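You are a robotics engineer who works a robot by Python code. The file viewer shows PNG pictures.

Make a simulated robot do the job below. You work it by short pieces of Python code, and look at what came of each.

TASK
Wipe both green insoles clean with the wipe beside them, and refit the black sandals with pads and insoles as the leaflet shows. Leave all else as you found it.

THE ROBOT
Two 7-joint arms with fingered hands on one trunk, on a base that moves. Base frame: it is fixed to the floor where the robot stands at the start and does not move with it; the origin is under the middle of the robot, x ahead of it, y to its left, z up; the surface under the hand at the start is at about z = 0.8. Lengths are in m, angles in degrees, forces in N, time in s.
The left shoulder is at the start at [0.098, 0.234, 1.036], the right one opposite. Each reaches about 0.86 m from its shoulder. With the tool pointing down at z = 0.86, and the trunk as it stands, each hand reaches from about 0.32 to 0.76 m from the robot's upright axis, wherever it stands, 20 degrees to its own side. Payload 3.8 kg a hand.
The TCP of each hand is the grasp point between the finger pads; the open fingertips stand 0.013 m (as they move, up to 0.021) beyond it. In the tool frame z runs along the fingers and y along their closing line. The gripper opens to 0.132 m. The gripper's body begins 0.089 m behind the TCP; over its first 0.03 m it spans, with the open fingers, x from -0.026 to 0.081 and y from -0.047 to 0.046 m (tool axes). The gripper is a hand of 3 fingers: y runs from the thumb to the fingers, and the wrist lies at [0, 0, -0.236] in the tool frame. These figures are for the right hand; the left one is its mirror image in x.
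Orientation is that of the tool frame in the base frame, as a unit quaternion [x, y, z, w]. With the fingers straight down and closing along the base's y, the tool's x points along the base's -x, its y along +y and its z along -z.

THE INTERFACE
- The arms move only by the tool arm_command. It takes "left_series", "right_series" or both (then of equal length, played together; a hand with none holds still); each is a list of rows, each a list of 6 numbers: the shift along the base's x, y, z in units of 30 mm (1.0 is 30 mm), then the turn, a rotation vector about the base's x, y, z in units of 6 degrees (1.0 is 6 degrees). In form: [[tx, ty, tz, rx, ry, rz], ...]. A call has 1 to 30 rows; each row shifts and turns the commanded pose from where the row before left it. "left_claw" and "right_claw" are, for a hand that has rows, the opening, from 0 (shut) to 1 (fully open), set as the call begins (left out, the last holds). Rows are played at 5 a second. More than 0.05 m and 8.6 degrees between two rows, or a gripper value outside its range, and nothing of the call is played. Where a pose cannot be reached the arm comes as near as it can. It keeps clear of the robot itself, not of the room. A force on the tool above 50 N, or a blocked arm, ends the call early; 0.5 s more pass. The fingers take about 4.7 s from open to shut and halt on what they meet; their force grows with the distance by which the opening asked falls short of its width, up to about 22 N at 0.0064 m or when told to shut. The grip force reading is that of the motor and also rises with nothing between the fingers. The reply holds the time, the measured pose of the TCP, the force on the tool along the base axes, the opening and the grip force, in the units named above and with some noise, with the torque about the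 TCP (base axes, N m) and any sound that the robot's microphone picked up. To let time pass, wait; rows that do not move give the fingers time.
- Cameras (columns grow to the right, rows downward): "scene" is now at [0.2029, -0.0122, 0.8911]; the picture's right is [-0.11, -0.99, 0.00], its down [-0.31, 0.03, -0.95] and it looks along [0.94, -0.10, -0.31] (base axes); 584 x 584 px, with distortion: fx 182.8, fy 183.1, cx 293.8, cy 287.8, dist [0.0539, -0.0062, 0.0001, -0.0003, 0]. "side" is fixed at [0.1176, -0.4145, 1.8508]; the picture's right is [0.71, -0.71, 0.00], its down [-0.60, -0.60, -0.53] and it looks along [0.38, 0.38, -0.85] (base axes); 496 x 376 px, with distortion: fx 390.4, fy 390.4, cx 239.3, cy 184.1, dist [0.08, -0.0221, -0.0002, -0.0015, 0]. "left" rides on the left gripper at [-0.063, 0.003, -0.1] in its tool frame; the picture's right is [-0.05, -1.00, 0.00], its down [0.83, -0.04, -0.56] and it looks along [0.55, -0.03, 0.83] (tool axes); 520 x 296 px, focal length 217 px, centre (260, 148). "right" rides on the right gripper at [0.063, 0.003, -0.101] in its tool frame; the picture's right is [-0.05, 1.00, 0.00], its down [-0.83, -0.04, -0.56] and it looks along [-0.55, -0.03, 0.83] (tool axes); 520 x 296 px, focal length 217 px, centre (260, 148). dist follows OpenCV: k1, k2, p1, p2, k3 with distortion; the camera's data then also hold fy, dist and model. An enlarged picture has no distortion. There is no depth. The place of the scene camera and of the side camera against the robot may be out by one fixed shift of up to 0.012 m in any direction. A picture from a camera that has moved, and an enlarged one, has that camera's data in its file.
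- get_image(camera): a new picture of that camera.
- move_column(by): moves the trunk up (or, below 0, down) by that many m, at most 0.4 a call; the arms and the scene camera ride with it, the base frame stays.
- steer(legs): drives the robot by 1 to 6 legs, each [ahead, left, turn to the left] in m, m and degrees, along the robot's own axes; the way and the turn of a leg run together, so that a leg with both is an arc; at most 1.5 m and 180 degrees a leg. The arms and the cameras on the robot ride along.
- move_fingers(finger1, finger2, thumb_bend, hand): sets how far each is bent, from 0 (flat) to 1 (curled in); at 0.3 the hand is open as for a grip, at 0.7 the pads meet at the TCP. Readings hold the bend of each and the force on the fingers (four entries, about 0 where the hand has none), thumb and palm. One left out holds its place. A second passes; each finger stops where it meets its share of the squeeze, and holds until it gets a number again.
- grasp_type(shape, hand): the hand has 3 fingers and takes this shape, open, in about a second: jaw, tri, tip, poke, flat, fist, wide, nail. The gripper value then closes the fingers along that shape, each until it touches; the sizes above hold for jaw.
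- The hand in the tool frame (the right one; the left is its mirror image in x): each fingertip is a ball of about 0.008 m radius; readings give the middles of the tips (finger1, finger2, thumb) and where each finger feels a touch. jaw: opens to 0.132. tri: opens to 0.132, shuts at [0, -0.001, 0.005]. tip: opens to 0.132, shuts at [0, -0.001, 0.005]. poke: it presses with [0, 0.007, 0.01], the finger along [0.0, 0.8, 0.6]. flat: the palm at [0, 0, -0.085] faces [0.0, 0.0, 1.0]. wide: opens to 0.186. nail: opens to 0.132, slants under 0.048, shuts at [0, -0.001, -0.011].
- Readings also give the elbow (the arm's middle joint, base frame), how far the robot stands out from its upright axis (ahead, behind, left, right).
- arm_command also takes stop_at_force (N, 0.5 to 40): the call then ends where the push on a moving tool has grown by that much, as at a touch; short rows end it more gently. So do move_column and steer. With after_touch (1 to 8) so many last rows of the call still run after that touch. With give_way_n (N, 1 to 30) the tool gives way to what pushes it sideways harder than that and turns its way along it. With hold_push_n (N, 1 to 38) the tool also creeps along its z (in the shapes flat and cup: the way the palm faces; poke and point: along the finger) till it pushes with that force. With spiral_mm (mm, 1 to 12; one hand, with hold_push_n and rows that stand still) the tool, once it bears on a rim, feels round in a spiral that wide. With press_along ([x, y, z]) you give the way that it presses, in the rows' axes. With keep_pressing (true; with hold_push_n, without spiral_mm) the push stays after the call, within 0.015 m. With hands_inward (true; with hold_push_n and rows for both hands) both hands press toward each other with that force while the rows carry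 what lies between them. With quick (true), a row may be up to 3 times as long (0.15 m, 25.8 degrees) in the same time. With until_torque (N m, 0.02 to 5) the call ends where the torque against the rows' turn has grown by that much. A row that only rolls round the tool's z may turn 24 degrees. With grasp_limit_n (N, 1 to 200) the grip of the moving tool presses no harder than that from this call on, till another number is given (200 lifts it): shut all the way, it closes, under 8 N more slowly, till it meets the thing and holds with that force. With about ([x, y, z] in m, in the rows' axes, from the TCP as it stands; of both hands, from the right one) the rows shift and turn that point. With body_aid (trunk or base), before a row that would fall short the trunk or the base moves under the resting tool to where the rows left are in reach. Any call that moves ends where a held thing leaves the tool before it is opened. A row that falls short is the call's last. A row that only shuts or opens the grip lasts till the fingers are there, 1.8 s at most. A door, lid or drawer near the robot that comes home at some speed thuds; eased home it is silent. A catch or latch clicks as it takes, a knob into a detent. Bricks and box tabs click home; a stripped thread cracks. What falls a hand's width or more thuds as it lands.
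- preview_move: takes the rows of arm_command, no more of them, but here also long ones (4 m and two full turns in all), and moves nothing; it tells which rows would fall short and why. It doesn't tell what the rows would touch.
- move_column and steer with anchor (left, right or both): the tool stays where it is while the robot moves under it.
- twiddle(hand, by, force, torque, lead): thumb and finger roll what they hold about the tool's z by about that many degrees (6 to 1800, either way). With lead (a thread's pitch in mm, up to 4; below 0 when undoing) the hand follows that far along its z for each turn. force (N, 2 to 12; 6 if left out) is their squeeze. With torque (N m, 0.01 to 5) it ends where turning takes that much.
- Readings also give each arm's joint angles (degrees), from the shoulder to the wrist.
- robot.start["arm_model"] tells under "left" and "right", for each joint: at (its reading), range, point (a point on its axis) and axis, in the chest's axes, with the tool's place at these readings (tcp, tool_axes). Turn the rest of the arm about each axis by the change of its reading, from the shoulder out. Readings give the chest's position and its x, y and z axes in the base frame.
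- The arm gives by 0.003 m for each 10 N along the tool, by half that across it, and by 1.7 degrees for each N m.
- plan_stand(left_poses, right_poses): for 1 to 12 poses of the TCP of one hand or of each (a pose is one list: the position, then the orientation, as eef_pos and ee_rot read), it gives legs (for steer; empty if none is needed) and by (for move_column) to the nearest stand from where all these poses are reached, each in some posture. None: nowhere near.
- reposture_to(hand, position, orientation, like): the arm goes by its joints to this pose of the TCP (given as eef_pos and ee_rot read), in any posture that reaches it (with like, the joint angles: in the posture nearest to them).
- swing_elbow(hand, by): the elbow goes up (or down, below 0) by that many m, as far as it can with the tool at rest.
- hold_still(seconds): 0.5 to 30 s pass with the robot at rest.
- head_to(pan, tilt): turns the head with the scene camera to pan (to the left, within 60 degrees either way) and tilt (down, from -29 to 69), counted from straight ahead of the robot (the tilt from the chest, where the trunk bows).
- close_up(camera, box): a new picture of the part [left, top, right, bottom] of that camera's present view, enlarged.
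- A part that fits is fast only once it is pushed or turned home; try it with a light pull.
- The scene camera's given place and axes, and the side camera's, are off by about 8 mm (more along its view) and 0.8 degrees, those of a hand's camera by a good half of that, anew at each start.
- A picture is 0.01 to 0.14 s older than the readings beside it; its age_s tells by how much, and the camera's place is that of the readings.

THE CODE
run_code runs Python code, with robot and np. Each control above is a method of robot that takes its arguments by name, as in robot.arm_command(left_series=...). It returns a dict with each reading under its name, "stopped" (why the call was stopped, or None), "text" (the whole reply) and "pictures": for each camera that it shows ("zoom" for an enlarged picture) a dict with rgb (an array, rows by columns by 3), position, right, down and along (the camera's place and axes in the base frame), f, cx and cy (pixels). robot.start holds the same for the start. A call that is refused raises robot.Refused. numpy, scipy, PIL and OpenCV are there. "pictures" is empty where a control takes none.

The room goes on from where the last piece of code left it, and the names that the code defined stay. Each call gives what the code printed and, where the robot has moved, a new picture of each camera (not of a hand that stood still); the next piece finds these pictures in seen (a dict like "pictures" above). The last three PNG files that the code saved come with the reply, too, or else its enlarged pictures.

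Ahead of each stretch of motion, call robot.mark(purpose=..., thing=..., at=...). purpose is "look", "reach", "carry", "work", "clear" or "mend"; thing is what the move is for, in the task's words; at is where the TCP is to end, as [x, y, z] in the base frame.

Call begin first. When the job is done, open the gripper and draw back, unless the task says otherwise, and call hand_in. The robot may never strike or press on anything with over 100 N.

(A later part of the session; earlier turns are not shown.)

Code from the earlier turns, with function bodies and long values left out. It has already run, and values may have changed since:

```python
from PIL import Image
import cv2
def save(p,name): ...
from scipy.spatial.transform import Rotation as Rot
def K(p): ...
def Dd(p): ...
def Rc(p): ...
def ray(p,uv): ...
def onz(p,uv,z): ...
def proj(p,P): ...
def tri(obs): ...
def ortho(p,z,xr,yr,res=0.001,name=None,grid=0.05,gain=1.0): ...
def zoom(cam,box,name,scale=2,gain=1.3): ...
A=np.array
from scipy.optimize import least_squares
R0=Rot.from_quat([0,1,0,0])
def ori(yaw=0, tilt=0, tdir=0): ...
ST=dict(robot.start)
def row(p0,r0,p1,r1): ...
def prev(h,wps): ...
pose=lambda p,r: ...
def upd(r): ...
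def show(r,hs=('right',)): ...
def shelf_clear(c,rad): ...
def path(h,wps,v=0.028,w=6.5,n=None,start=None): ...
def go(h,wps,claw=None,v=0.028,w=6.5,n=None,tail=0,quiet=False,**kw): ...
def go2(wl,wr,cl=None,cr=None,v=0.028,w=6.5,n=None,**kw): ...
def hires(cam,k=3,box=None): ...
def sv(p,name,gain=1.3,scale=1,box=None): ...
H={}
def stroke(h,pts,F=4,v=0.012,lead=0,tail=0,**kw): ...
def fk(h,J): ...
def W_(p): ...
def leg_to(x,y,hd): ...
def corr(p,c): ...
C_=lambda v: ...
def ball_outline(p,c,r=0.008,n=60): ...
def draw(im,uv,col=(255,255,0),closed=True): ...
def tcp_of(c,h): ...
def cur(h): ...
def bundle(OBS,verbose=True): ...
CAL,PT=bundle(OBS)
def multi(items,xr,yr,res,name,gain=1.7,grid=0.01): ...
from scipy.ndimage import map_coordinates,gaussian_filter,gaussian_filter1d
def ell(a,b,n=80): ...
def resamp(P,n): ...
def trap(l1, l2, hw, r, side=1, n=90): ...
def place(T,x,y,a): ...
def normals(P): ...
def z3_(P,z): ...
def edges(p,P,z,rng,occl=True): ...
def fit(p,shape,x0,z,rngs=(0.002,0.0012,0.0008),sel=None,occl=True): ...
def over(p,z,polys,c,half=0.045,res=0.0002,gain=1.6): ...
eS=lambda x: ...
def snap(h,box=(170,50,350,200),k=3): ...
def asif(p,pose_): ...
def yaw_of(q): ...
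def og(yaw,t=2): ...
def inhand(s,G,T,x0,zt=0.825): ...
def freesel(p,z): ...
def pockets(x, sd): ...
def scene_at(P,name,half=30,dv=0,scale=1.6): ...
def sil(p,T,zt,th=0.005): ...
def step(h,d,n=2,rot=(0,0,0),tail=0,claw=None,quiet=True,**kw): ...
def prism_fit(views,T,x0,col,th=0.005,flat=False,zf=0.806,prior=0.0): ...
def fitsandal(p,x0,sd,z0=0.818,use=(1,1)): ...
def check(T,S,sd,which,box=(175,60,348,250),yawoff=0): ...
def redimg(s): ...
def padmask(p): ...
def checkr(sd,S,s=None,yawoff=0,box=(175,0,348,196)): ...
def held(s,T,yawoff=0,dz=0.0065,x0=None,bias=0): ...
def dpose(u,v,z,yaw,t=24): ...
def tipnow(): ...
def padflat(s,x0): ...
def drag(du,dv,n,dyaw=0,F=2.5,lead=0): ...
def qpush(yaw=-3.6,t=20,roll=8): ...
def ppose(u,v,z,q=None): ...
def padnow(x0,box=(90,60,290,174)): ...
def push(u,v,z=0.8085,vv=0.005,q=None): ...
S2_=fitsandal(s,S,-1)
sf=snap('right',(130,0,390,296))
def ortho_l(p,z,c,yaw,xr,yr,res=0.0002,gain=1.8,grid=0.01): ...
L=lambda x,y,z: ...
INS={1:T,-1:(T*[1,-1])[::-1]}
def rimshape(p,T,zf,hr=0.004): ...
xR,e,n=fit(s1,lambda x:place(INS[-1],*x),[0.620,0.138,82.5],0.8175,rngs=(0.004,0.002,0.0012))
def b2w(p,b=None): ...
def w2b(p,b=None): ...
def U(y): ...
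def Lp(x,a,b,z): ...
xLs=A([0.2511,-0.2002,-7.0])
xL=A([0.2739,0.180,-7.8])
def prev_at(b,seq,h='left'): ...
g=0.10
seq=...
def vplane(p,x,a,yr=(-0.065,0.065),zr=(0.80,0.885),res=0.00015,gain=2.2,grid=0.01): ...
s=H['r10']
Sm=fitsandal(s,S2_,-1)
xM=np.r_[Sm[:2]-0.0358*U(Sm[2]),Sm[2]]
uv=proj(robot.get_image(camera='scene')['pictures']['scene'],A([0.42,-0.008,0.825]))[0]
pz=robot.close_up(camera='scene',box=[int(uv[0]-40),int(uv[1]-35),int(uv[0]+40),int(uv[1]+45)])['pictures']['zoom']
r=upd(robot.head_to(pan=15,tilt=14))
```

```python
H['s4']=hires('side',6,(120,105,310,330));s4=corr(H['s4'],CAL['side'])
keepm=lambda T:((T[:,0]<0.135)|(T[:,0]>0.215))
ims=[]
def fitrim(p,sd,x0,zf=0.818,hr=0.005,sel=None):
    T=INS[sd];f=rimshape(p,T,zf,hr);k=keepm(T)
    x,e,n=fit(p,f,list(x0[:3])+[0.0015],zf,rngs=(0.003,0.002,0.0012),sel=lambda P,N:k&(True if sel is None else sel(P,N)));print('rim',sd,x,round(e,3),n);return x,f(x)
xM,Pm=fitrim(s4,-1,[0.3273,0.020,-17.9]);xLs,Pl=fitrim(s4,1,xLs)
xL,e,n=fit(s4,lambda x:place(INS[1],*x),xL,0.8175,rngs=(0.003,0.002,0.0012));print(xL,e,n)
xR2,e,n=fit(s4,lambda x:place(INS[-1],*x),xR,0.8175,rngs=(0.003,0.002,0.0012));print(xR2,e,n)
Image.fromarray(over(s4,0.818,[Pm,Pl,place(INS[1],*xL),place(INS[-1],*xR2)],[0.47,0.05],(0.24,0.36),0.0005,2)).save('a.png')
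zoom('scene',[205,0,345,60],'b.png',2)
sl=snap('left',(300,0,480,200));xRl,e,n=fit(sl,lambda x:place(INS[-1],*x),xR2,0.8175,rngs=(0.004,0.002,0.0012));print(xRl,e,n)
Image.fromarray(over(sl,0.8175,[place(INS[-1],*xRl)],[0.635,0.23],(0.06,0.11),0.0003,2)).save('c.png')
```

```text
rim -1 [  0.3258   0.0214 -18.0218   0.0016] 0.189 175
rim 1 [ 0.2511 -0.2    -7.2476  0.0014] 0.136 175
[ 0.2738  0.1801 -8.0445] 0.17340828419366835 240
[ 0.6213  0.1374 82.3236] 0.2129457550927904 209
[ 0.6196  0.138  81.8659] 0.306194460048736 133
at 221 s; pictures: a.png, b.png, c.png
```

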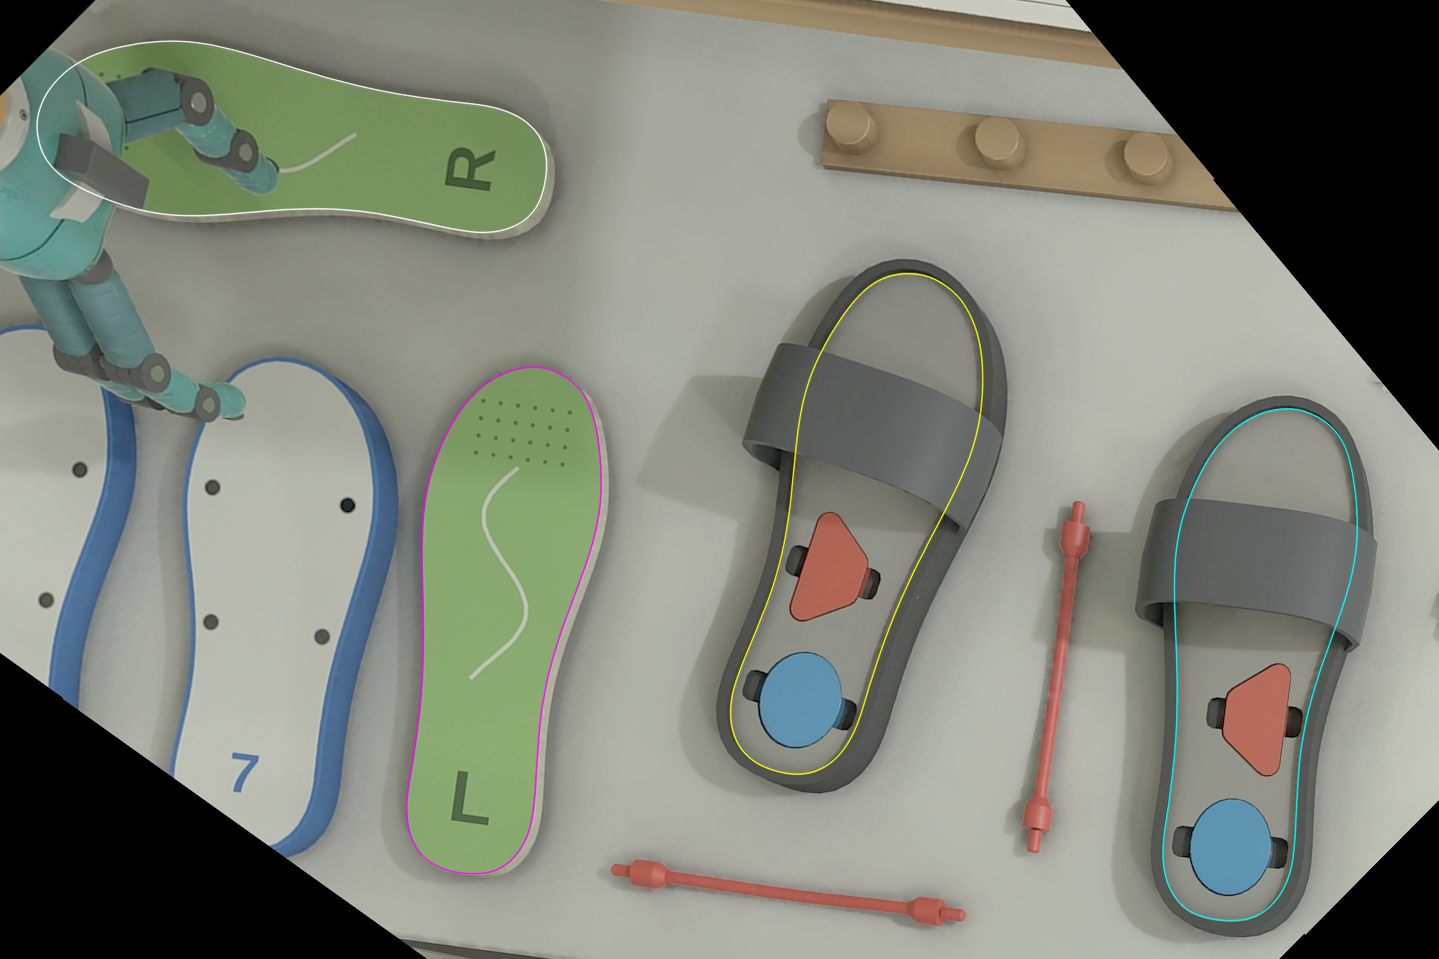

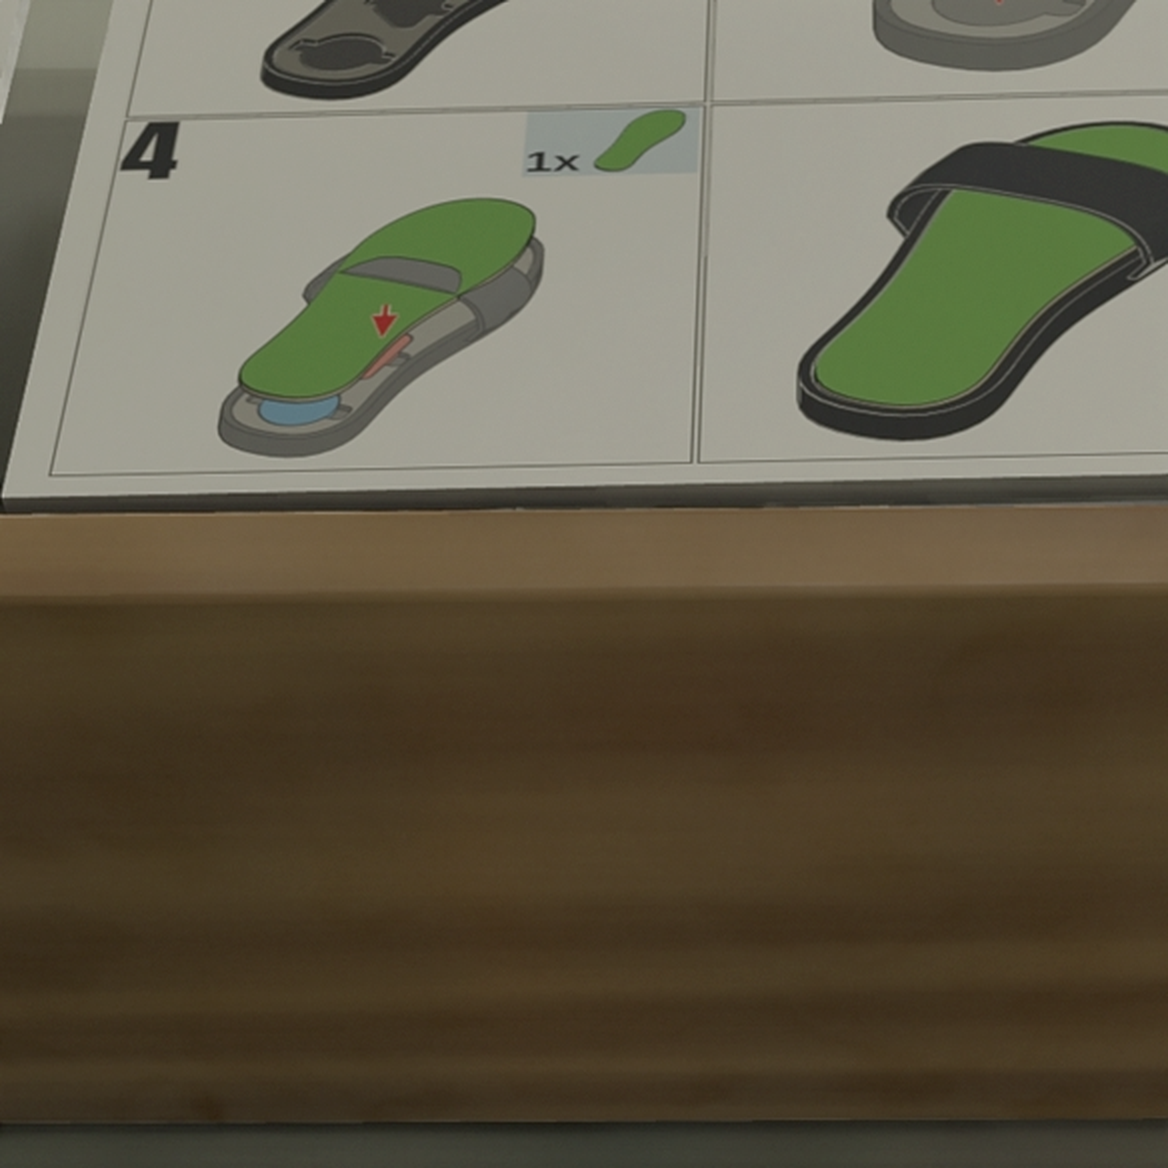

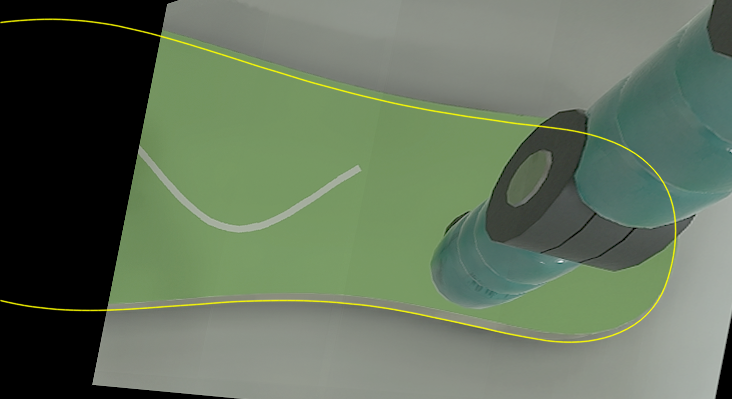

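```python
def greenimg(s):
    a=s['rgb'].astype(float);r_,g_,b_=a[...,0],a[...,1],a[...,2]
    g=np.clip(((g_-b_)/(g_+8)-0.2)/0.25,0,1)*np.clip(((g_-r_)/(g_+8)-0.03)/0.15,0,1)
    t=cv2.morphologyEx(((g_>1.35*r_+2)&(b_>0.7*g_)&(b_<1.15*g_)).astype(np.uint8),cv2.MORPH_OPEN,np.ones((3,3)))>0
    o=dict(s);im=np.repeat((g**2*255)[...,None],3,2);im[t]=[0,20,20];o['rgb']=im.astype(np.uint8);return o
def fingermask(s,h='left',grow=0.003):
    a=s['rgb'].astype(float);r_,g_,b_=a[...,0],a[...,1],a[...,2]
    t=cv2.morphologyEx(((g_>1.35*r_+2)&(b_>0.7*g_)&(b_<1.15*g_)).astype(np.uint8),cv2.MORPH_OPEN,np.ones((5,5)))
    k=int(s['f']/217*8)|1
    return cv2.dilate(cv2.morphologyEx(t,cv2.MORPH_CLOSE,np.ones((k*5,k*5))),np.ones((k,k)))>0
def pose3(x,T,dz=0):
    Rr=Rot.from_euler('ZYX',[x[3],x[4],x[5]],degrees=True);return A(x[:3])+Rr.apply(np.c_[T-[0.1,0],np.full(len(T),dz)])
def fit3(views,sd,x0,rngs=(0.004,0.002,0.001),flat=False,prior=0.3):
    # x = point 0.10 from heel on top face, yaw, pitch (nose down +), roll
    T=INS[sd];N0=normals(T);x=A(x0,float);x0=x.copy();G=[(np.sqrt(greenimg(p)['rgb'][...,0]/255.),fingermask(p)) for p in views]
    for rng in rngs:
        D=[]
        for p,(g,fm) in zip(views,G):
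            ss=np.linspace(-rng,rng,41);uv=np.stack([proj(p,pose3(x,T+N0*a)) for a in ss],1)
            V=map_coordinates(g,[uv[...,1],uv[...,0]],order=1,cval=np.nan);F=map_coordinates(fm.astype(float),[uv[...,1],uv[...,0]],order=0,cval=1)
            front=(pose3(x,T)-A(p['position']))@A(p['along'])>0.02
            ok=front&~np.isnan(V).any(1)&(F.sum(1)==0);V=np.nan_to_num(V);ok&=(V[:,:3].mean(1)>0.7)&(V[:,-3:].mean(1)<0.3)
            k=np.clip((V/np.maximum(V[:,:3].mean(1),0.5)[:,None]).clip(0,1).sum(1)-0.5,0,39.99);i=k.astype(int);fr=(k-i)[:,None];ar=np.arange(len(T))
            E=uv[ar,i]*(1-fr)+uv[ar,i+1]*fr;n=normals(uv[:,20]);D.append((E,n,ok))
        def res(y):
            o=[((proj(p,pose3(y,T))-E)*n).sum(1)[ok] for p,(E,n,ok) in zip(views,D)]
            return np.concatenate(o+[(y[4:]-x0[4:])*(100 if flat else prior),[(y[2]-x0[2])*100]])
        s_=least_squares(res,x,x_scale=[.001]*3+[1]*3,loss='soft_l1',f_scale=0.7);x=s_.x
    print('insole',x,np.median(np.abs(s_.fun)).round(2),[int(d[2].sum()) for d in D]);return x
def drawon(p,Ps,name=None,gain=1.7):
    im=(255*(p['rgb']/255.)**(1/gain)).astype(np.uint8).copy()
    for P,col in zip(Ps,[(255,255,0),(0,255,255),(255,0,255)]):
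        f=(P-A(p['position']))@A(p['along'])>0.02
        for u_,v__ in proj(p,P[f]):
            if 0<=u_<im.shape[1] and 0<=v__<im.shape[0]: cv2.circle(im,(int(round(u_*16)),int(round(v__*16))),18,col,-1,cv2.LINE_AA,4)
    if name: Image.fromarray(im).save(name)
    return im
x3=fit3([sl],-1,np.r_[Lp(xR2,0.1,0,0.817),xR2[2],0,0],flat=True);print(Lp(xR2,0.1,0,0.817))
q=ori(82.3);pg=Lp(xR2,0.102,-0.0015,0.832)
r=go('left',[([0.605,0.245,0.872],ori(80.5)),(pg+[0,0,0.014],q),(pg,q)],claw=0.63,v=0.02,grasp_limit_n=12)
s=snap('left',(130,0,390,200));x3=fit3([s],-1,x3,flat=True);drawon(s,[pose3(x3,INS[-1])],'a.png');print(s['tcp'][0])
```

```text
insole [ 0.6359  0.2361  0.8176 82.1114  0.0014  0.0009] 0.19 [117]
[0.6347 0.2365 0.817 ]
t 222.9 stopped None
left [0.6348 0.2365 0.831 ] yaw 82.2 z [-0.  0. -1.] F [-0.3, -1.1, 0.5] w 0.0816 gf 0.0 [0.0, 0.1, 0.0, 0.0, 0.1, 0.1] 
  J [105.4, 76.7, -69.7, 52.6, -85.7, 91.8, 14.5] elb [0.351, 0.3228, 1.0541] tips [[-0.0119, 0.0493, 0.005], [0.012, 0.0488, 0.0048], [-0.0002, -0.0497, 0.0041]]
["left joints allow a turn about the tool's z of: [180.0, -150.0]"]
insole [ 0.6339  0.2346  0.8175 82.317   0.0015  0.0009] 0.18 [101]
[0.6348 0.2365 0.831 ]
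at 223 s; pictures: scene, left, side, a.png
```

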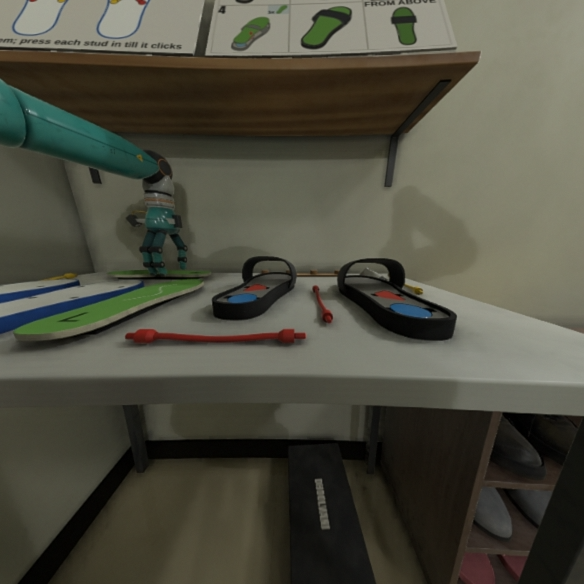

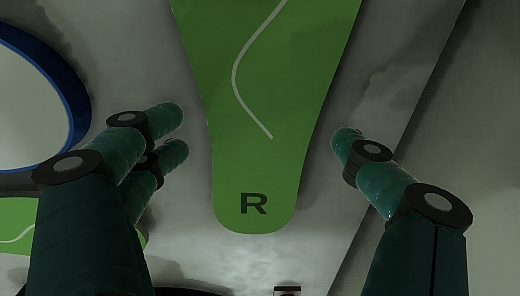

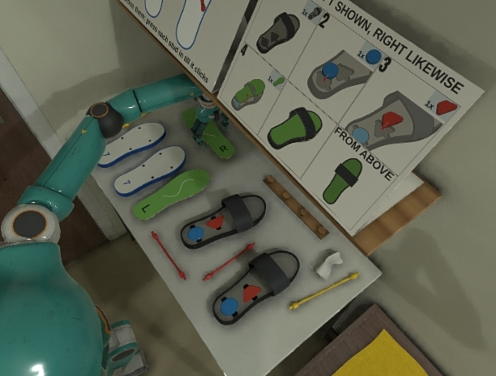

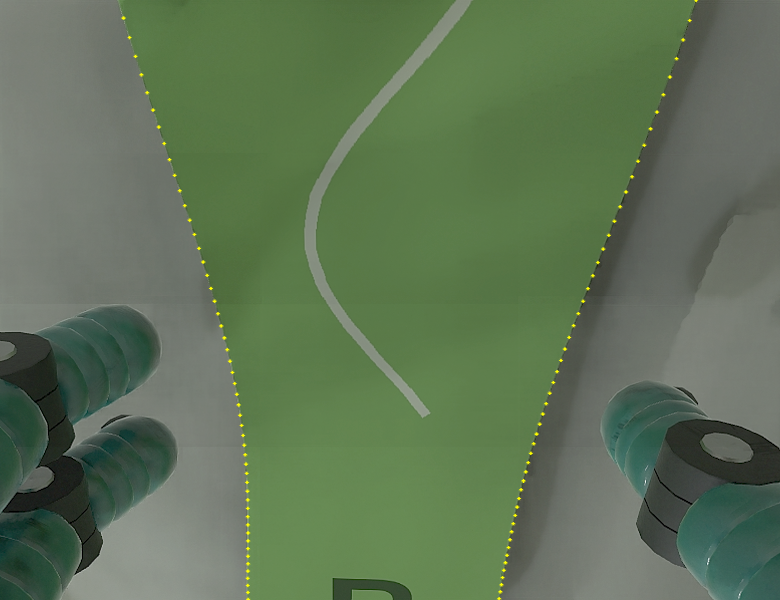

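```python
r=step('left',[0.001,0.0,-0.0133],n=3)
scene_at(A([0.62,0.235,0.82]),'b.png',22)
r=step('left',[0,0,0],n=2,claw=0,grasp_limit_n=12,quiet=False)
scene_at(A([0.62,0.235,0.82]),'a.png',22)
```

```text
t 223.9 None [0.6359 0.2388 0.8161] F [-0.3, -0.2, 0.3] w 0.0816 [0.1, 0.1, 0.1, 0.1, 0.0, 0.1]
t 225.7 stopped None
left [0.6359 0.2387 0.8159] yaw 82.2 z [ 0.003  0.001 -1.   ] F [-0.6, -1.2, 0.2] w 0.0591 gf 11.6 [5.6, 5.6, 0.0, 0.0, 11.5, 0.0] 
  J [103.9, 76.4, -69.7, 52.6, -85.6, 90.2, 14.3] elb [0.3483, 0.3225, 1.0478] tips [[-0.0122, 0.0382, 0.0048], [0.0124, 0.0364, 0.0058], [-0.0001, -0.0386, 0.0034]]
['left_mean force: [-0.07, -0.23, 0.21]', 'left_touch: [[-0.0116, 0.0328, 0.0054], [0.0104, 0.0299, 0.0052], [-0.0016, -0.0331, 0.004]]', 'right_mean force: [-0.01, -0.06, 0.21]', "left joints allow a turn about the tool's z of: [180.0, -150.0]"]
at 226 s; pictures: scene, left, side, b.png, a.png
```

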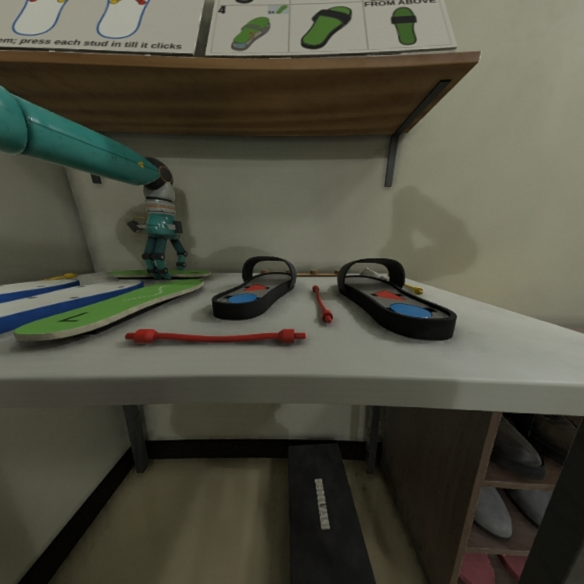

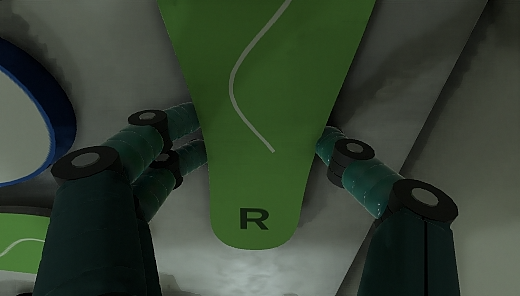

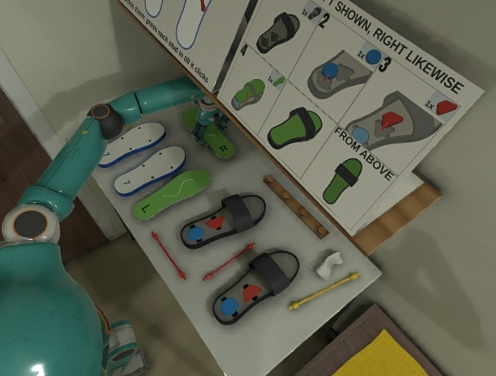

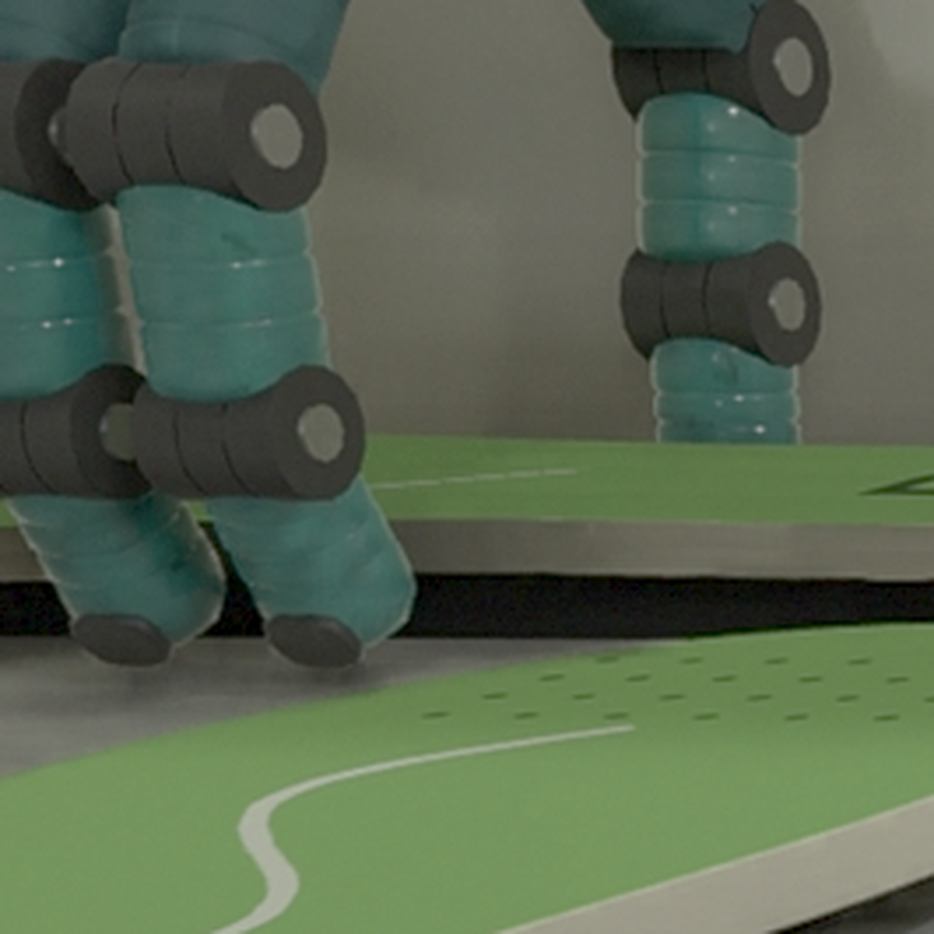

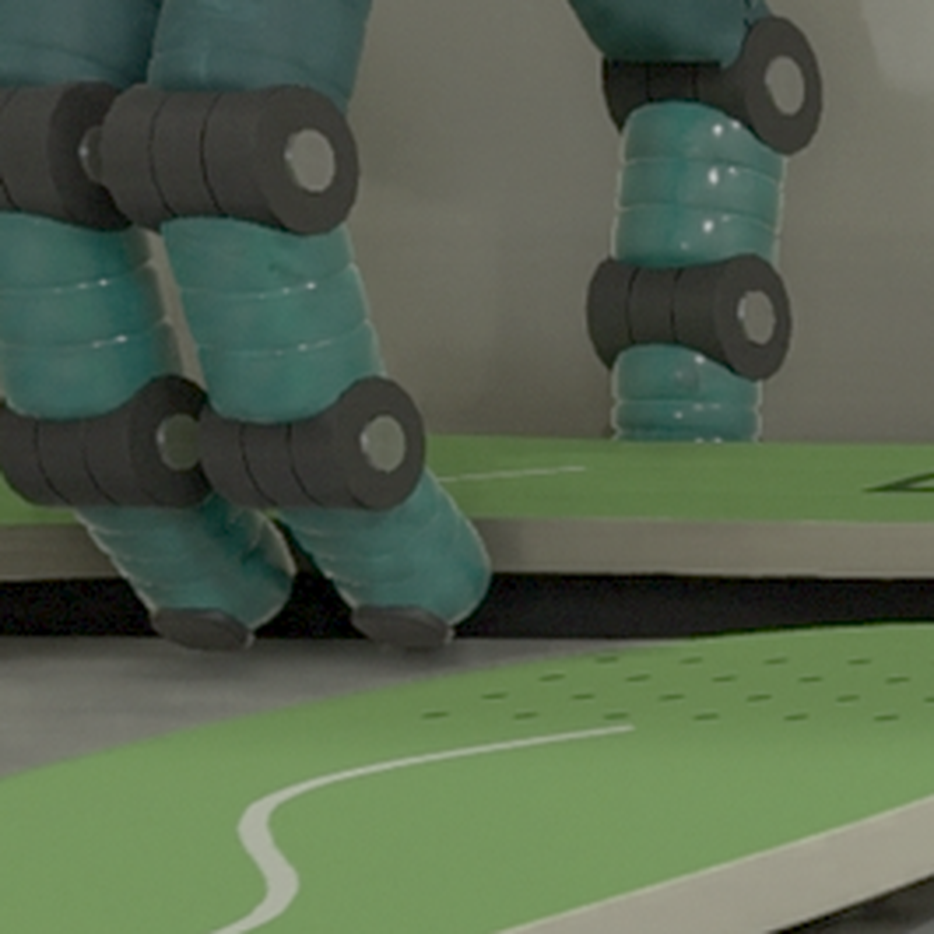

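```python
def rel3(x,tcp):
    p,q=tcp;Rr=Rot.from_euler('ZYX',x[3:6],degrees=True);return q.inv().apply(x[:3]-p),q.inv()*Rr
def abs3(rel,tcp):
    p,q=tcp;return np.r_[p+q.apply(rel[0]),(q*rel[1]).as_euler('ZYX',degrees=True)]
def tcp_for(rel,x):
    q=Rot.from_euler('ZYX',x[3:6],degrees=True)*rel[1].inv();return A(x[:3])-q.apply(rel[0]),q
def prel(rel): print('rel',(rel[0]*1000).round(1),(R0*rel[1]).as_euler('ZYX',degrees=True).round(2))
BX=(130,0,390,270)
s=snap('left',BX);x3=fit3([s],-1,x3);rel=rel3(x3,s['tcp']);prel(rel)
robot.mark(purpose='carry',thing='green insole R',at=[float(a) for a in Lp(xM,0.103,0,0.83)])
r=step('left',[-0.002,0,0.02],n=3)
s=snap('left',BX);x3=fit3([s],-1,abs3(rel,s['tcp']));rel=rel3(x3,s['tcp']);prel(rel);drawon(s,[pose3(x3,INS[-1])],'a.png')
scene_at(A([0.62,0.235,0.83]),'b.png',60);print(ST['left_touch'],ST['left_moment'])
```

```text
insole [ 0.6354  0.2365  0.8165 82.5141 -0.0709  0.3868] 0.19 [126]
rel [ 2.2  0.2 -0.6] [0.34 0.02 0.53]
t 226.7 None [0.637  0.2377 0.8384] F [0.6, -0.1, -1.4] w 0.0588 [6.3, 5.8, 0.0, 0.0, 12.2, 0.0]
insole [ 0.6363  0.2354  0.8391 82.6503  0.8707  0.0561] 0.18 [126]
rel [ 2.3  0.3 -0.7] [0.34 1.03 0.19]
[[-0.0123, 0.0328, 0.0046], [0.0108, 0.0294, 0.0054], [-0.0013, -0.0326, 0.0039]] [-0.01, -0.04, 0.04]
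at 227 s; pictures: scene, left, side, a.png, b.png
```

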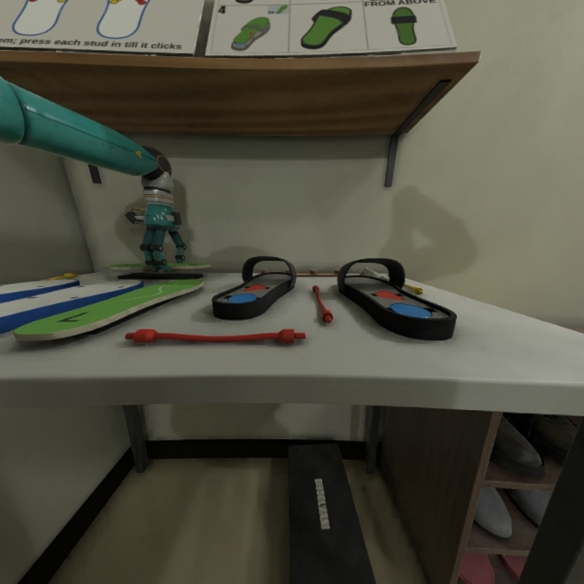

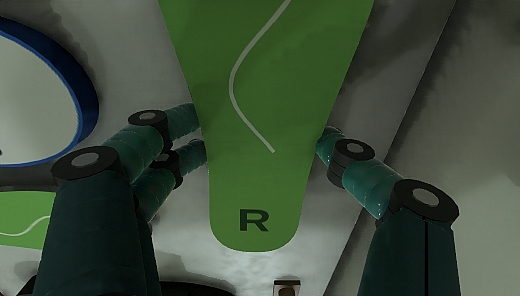

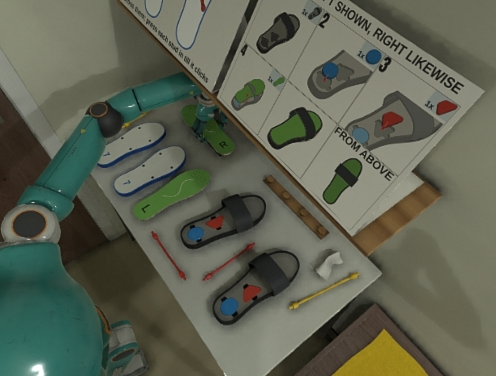

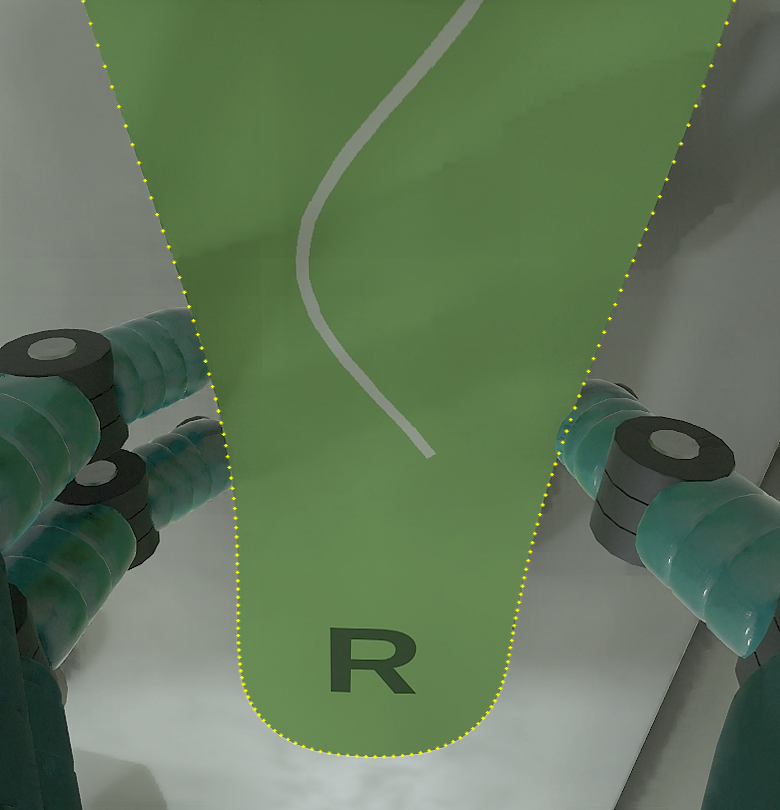

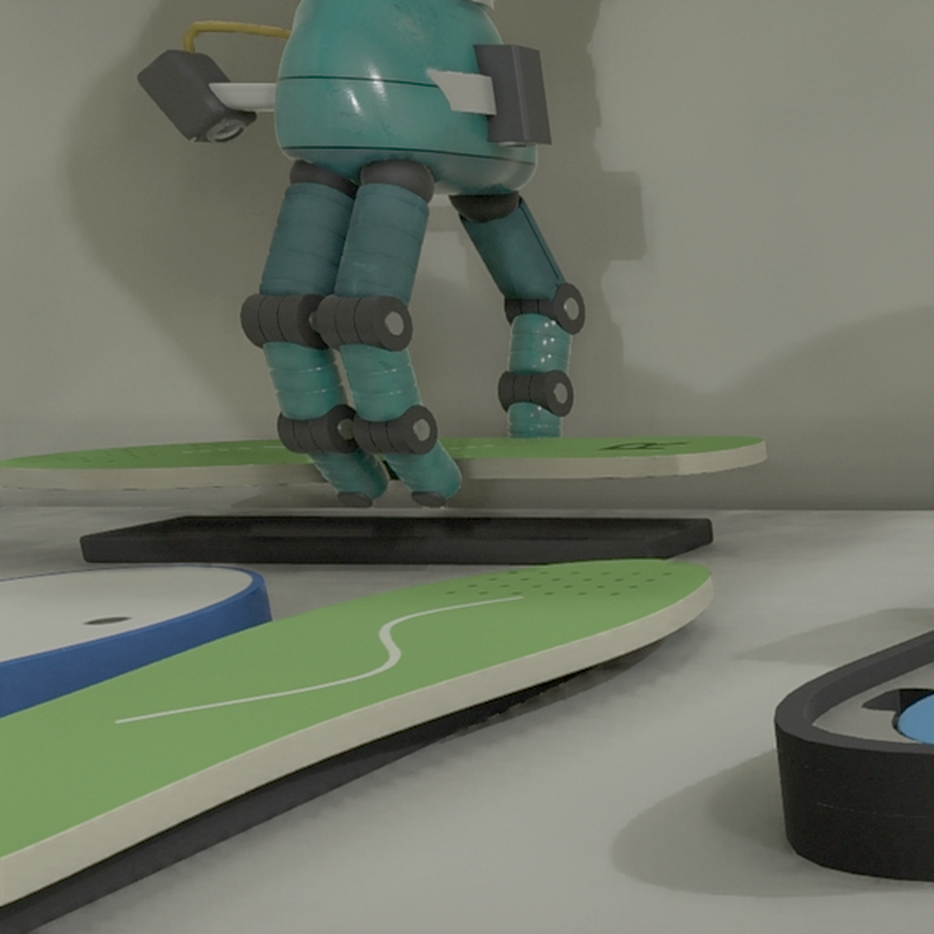

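```python
def strapdist(pp,rr,rel,sd,xs):
    out=[]
    for i in range(len(pp)):
        P=pose3(abs3(rel,(pp[i],rr[i])),INS[sd]);d=P[:,:2]-xs[:2];a=d@U(xs[2]);b=d@U(xs[2]+90)
        D=np.c_[np.maximum(0,np.abs(a-0.168)-0.027),np.maximum(0,np.abs(b)-0.056),np.maximum(0,P[:,2]-0.007-0.873)]
        out.append((round(np.linalg.norm(D,axis=1).min(),3),round((0.72+0.135*P[:,1]-P[:,0]).min(),3)))
    return A(out)
p0,q0=cur('left')
pre=tcp_for(rel,np.r_[Lp(xM,0.1-0.13,0,0.847),xM[2],0,0])
wps=[([0.60,0.235,0.862],ori(76)),([0.44,0.19,0.872],ori(32)),([0.325,0.115,0.865],ori(-7)),(Lp(xM,-0.032,0.022,0.853),ori(xM[2]+2)),pre]
rows,cl,pp,rr=path('left',wps,v=0.028,w=7);print(len(rows),cl,strapdist(pp,rr,rel,-1,xM).T,np.abs(A(rows)).max(0))
t=robot.preview_move(left_series=rows)['text'];print(t[:200])
assert t.startswith('every') and strapdist(pp,rr,rel,-1,xM).min()>0.01
r=go('left',wps,v=0.028,w=7)
s=snap('left',BX);x3=fit3([s],-1,abs3(rel,s['tcp']));rel=rel3(x3,s['tcp']);prel(rel);drawon(s,[pose3(x3,INS[-1])],'a.png')
scene_at(Lp(xM,0.1,0,0.83),'b.png',70)
```

```text
19 0.04067752005402676 [[0.15  0.145 0.136 0.126 0.114 0.102 0.097 0.1   0.11  0.123 0.128 0.118 0.101 0.082 0.061 0.041 0.026 0.021 0.017 0.015]
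 [0.072 0.078 0.089 0.105 0.118 0.132 0.145 0.158 0.17  0.182 0.195 0.209 0.223 0.237 0.249 0.259 0.266 0.27  0.271 0.271]] [0.8657 0.9177 0.3898 0.0492 0.0953 1.1458]
every row is in reach
left fingertips at the last pose, as now bent (base frame): [[0.321, 0.062, 0.84], [0.298, 0.068, 0.84], [0.286, -0.007, 0.841]]
t 230.9 stopped None
left [0.2962 0.0286 0.8448] yaw -18.1 z [ 0.01 -0.01 -1.  ] F [-0.3, 0.7, -1.1] w 0.0588 gf 11.5 [6.3, 5.9, 0.0, 0.0, 12.2, 0.0] 
  J [108.5, 78.1, -63.0, 136.2, -80.1, 90.6, -2.5] elb [0.349, 0.3263, 1.0719] tips [[-0.0122, 0.0382, 0.0048], [0.0124, 0.0364, 0.0058], [-0.0001, -0.0386, 0.0034]]
['left_touch: [[-0.0114, 0.0316, 0.0057], [0.0117, 0.0292, 0.0051], [-0.0006, -0.033, 0.0035]]', "left joints allow a turn about the tool's z of: [170.0, -170.0]"]
insole [  0.294    0.0297   0.8455 -17.7525   0.4921  -0.0135] 0.24 [107]
rel [ 2.5  0.4 -0.7] [0.35 1.21 0.33]
at 231 s; pictures: scene, left, side, a.png, b.png
```

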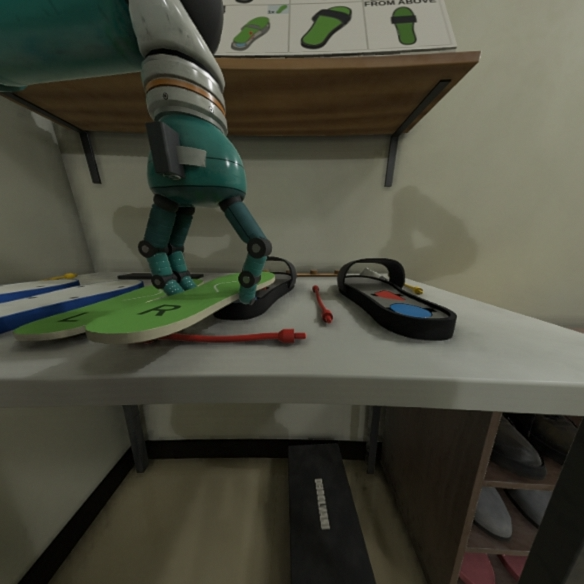

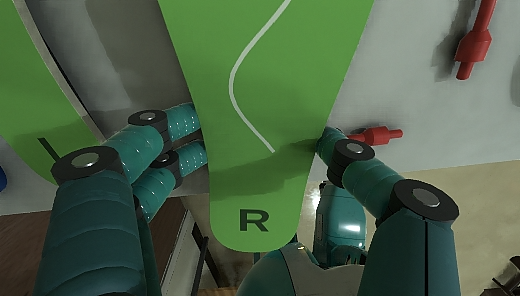

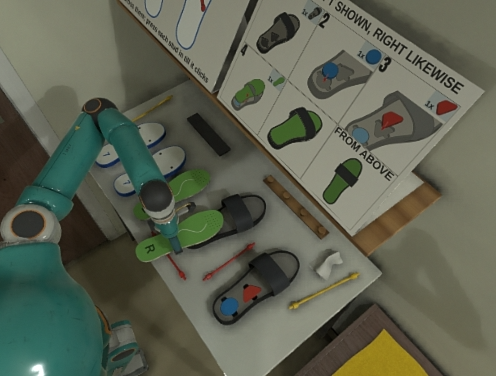

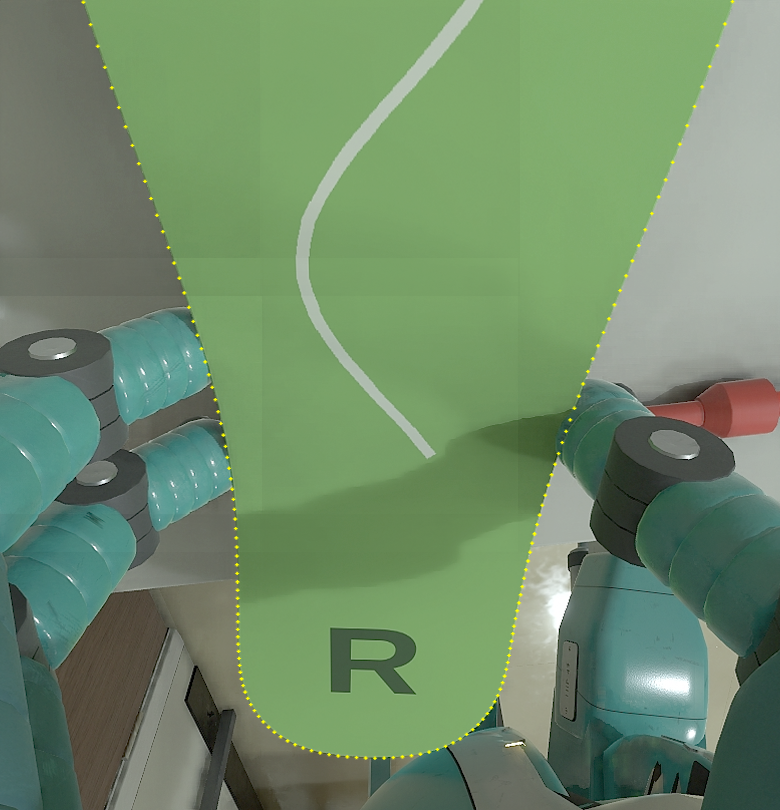

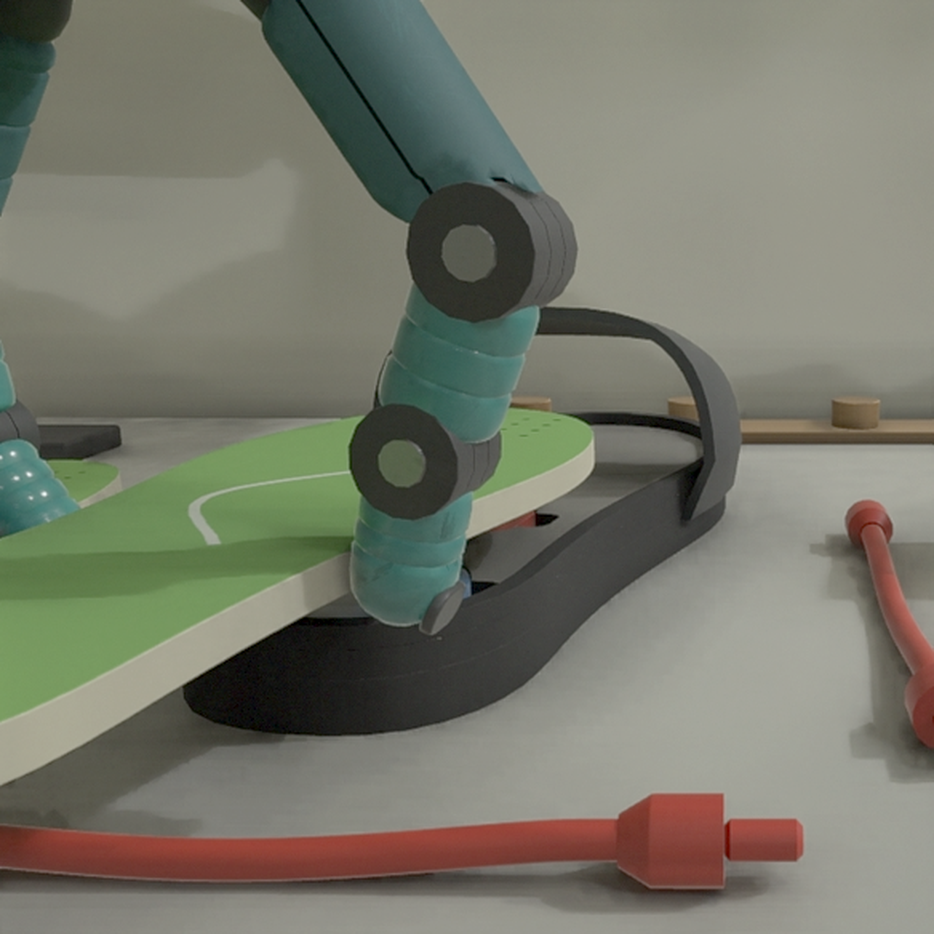

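```python
def sidepic(box): return corr(hires('side',6,box),CAL['side'])
def inS(x,xs): d=x[:2]-xs[:2];print('  in sandal: along %.1f across %.1f yaw %.2f z %.4f pitch %.1f roll %.1f'%((d@U(xs[2])-0.1)*1000,d@U(xs[2]+90)*1000,x[3]-xs[2],x[2],x[4],x[5]))
sd_=sidepic((125,185,280,270));xs_=fit3([sd_],-1,x3,flat=True);inS(xs_,xM);inS(x3,xM)
xb=fit3([s,sd_],-1,x3);inS(xb,xM)
assert abs((xs_[:2]-xM[:2])@U(xM[2]+90))<0.005
w1=tcp_for(rel,np.r_[Lp(xM,0.02,0,0.843),xM[2],1.0,0]);w2=tcp_for(rel,np.r_[Lp(xM,0.097,0,0.840),xM[2],2.0,0])
r=go('left',[w1,w2],v=0.016)
s=snap('left',BX);x3=fit3([s],-1,abs3(rel,s['tcp']));rel=rel3(x3,s['tcp']);prel(rel);inS(x3,xM)
def rim3(xs,sd,off,z): return z3_(place(INS[sd]+normals(INS[sd])*off,*xs[:3]),z)
drawon(s,[pose3(x3,INS[-1]),rim3(xM,-1,0.0055,0.823)],'a.png',2.2)
scene_at(Lp(xM,0.08,0,0.825),'b.png',55)
sd_=sidepic((170,185,280,260));drawon(sd_,[pose3(x3,INS[-1]),rim3(xM,-1,0.0014,0.823)],'c.png',2)
```

```text
insole [  0.2948   0.0299   0.8517 -17.7857   0.4921  -0.015 ] 0.3 [153]
  in sandal: along -132.1 across -1.6 yaw 0.24 z 0.8517 pitch 0.5 roll -0.0
  in sandal: along -132.8 across -2.0 yaw 0.27 z 0.8455 pitch 0.5 roll -0.0
insole [  0.295    0.0307   0.8461 -17.5521   0.9796  -5.1693] 0.36 [104, 85]
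  in sandal: along -132.1 across -0.7 yaw 0.47 z 0.8461 pitch 1.0 roll -5.2
t 233.5 stopped None
left [ 0.4227 -0.0087  0.8406] yaw -18.6 z [-0.008  0.002 -1.   ] F [-0.2, 0.7, -0.2] w 0.0588 gf 12.0 [6.3, 5.8, 0.0, 0.0, 12.2, 0.0] 
  J [108.8, 69.5, -65.9, 107.0, -84.3, 93.7, -24.3] elb [0.3664, 0.2853, 1.055] tips [[-0.0122, 0.0382, 0.0048], [0.0124, 0.0364, 0.0058], [-0.0001, -0.0386, 0.0034]]
['left_touch: [[-0.0122, 0.0321, 0.0049], [0.0112, 0.0294, 0.0055], [-0.0007, -0.0335, 0.0043]]', "left joints allow a turn about the tool's z of: [140.0, -190.0]"]
insole [  0.4209  -0.0078   0.8416 -18.2367   1.4791   0.2157] 0.21 [98]
rel [ 2.1  0.3 -0.9] [0.35 1.01 0.24]
  in sandal: along -0.6 across 1.6 yaw -0.21 z 0.8416 pitch 1.5 roll 0.2
at 234 s; pictures: scene, left, side, a.png, b.png, c.png
```

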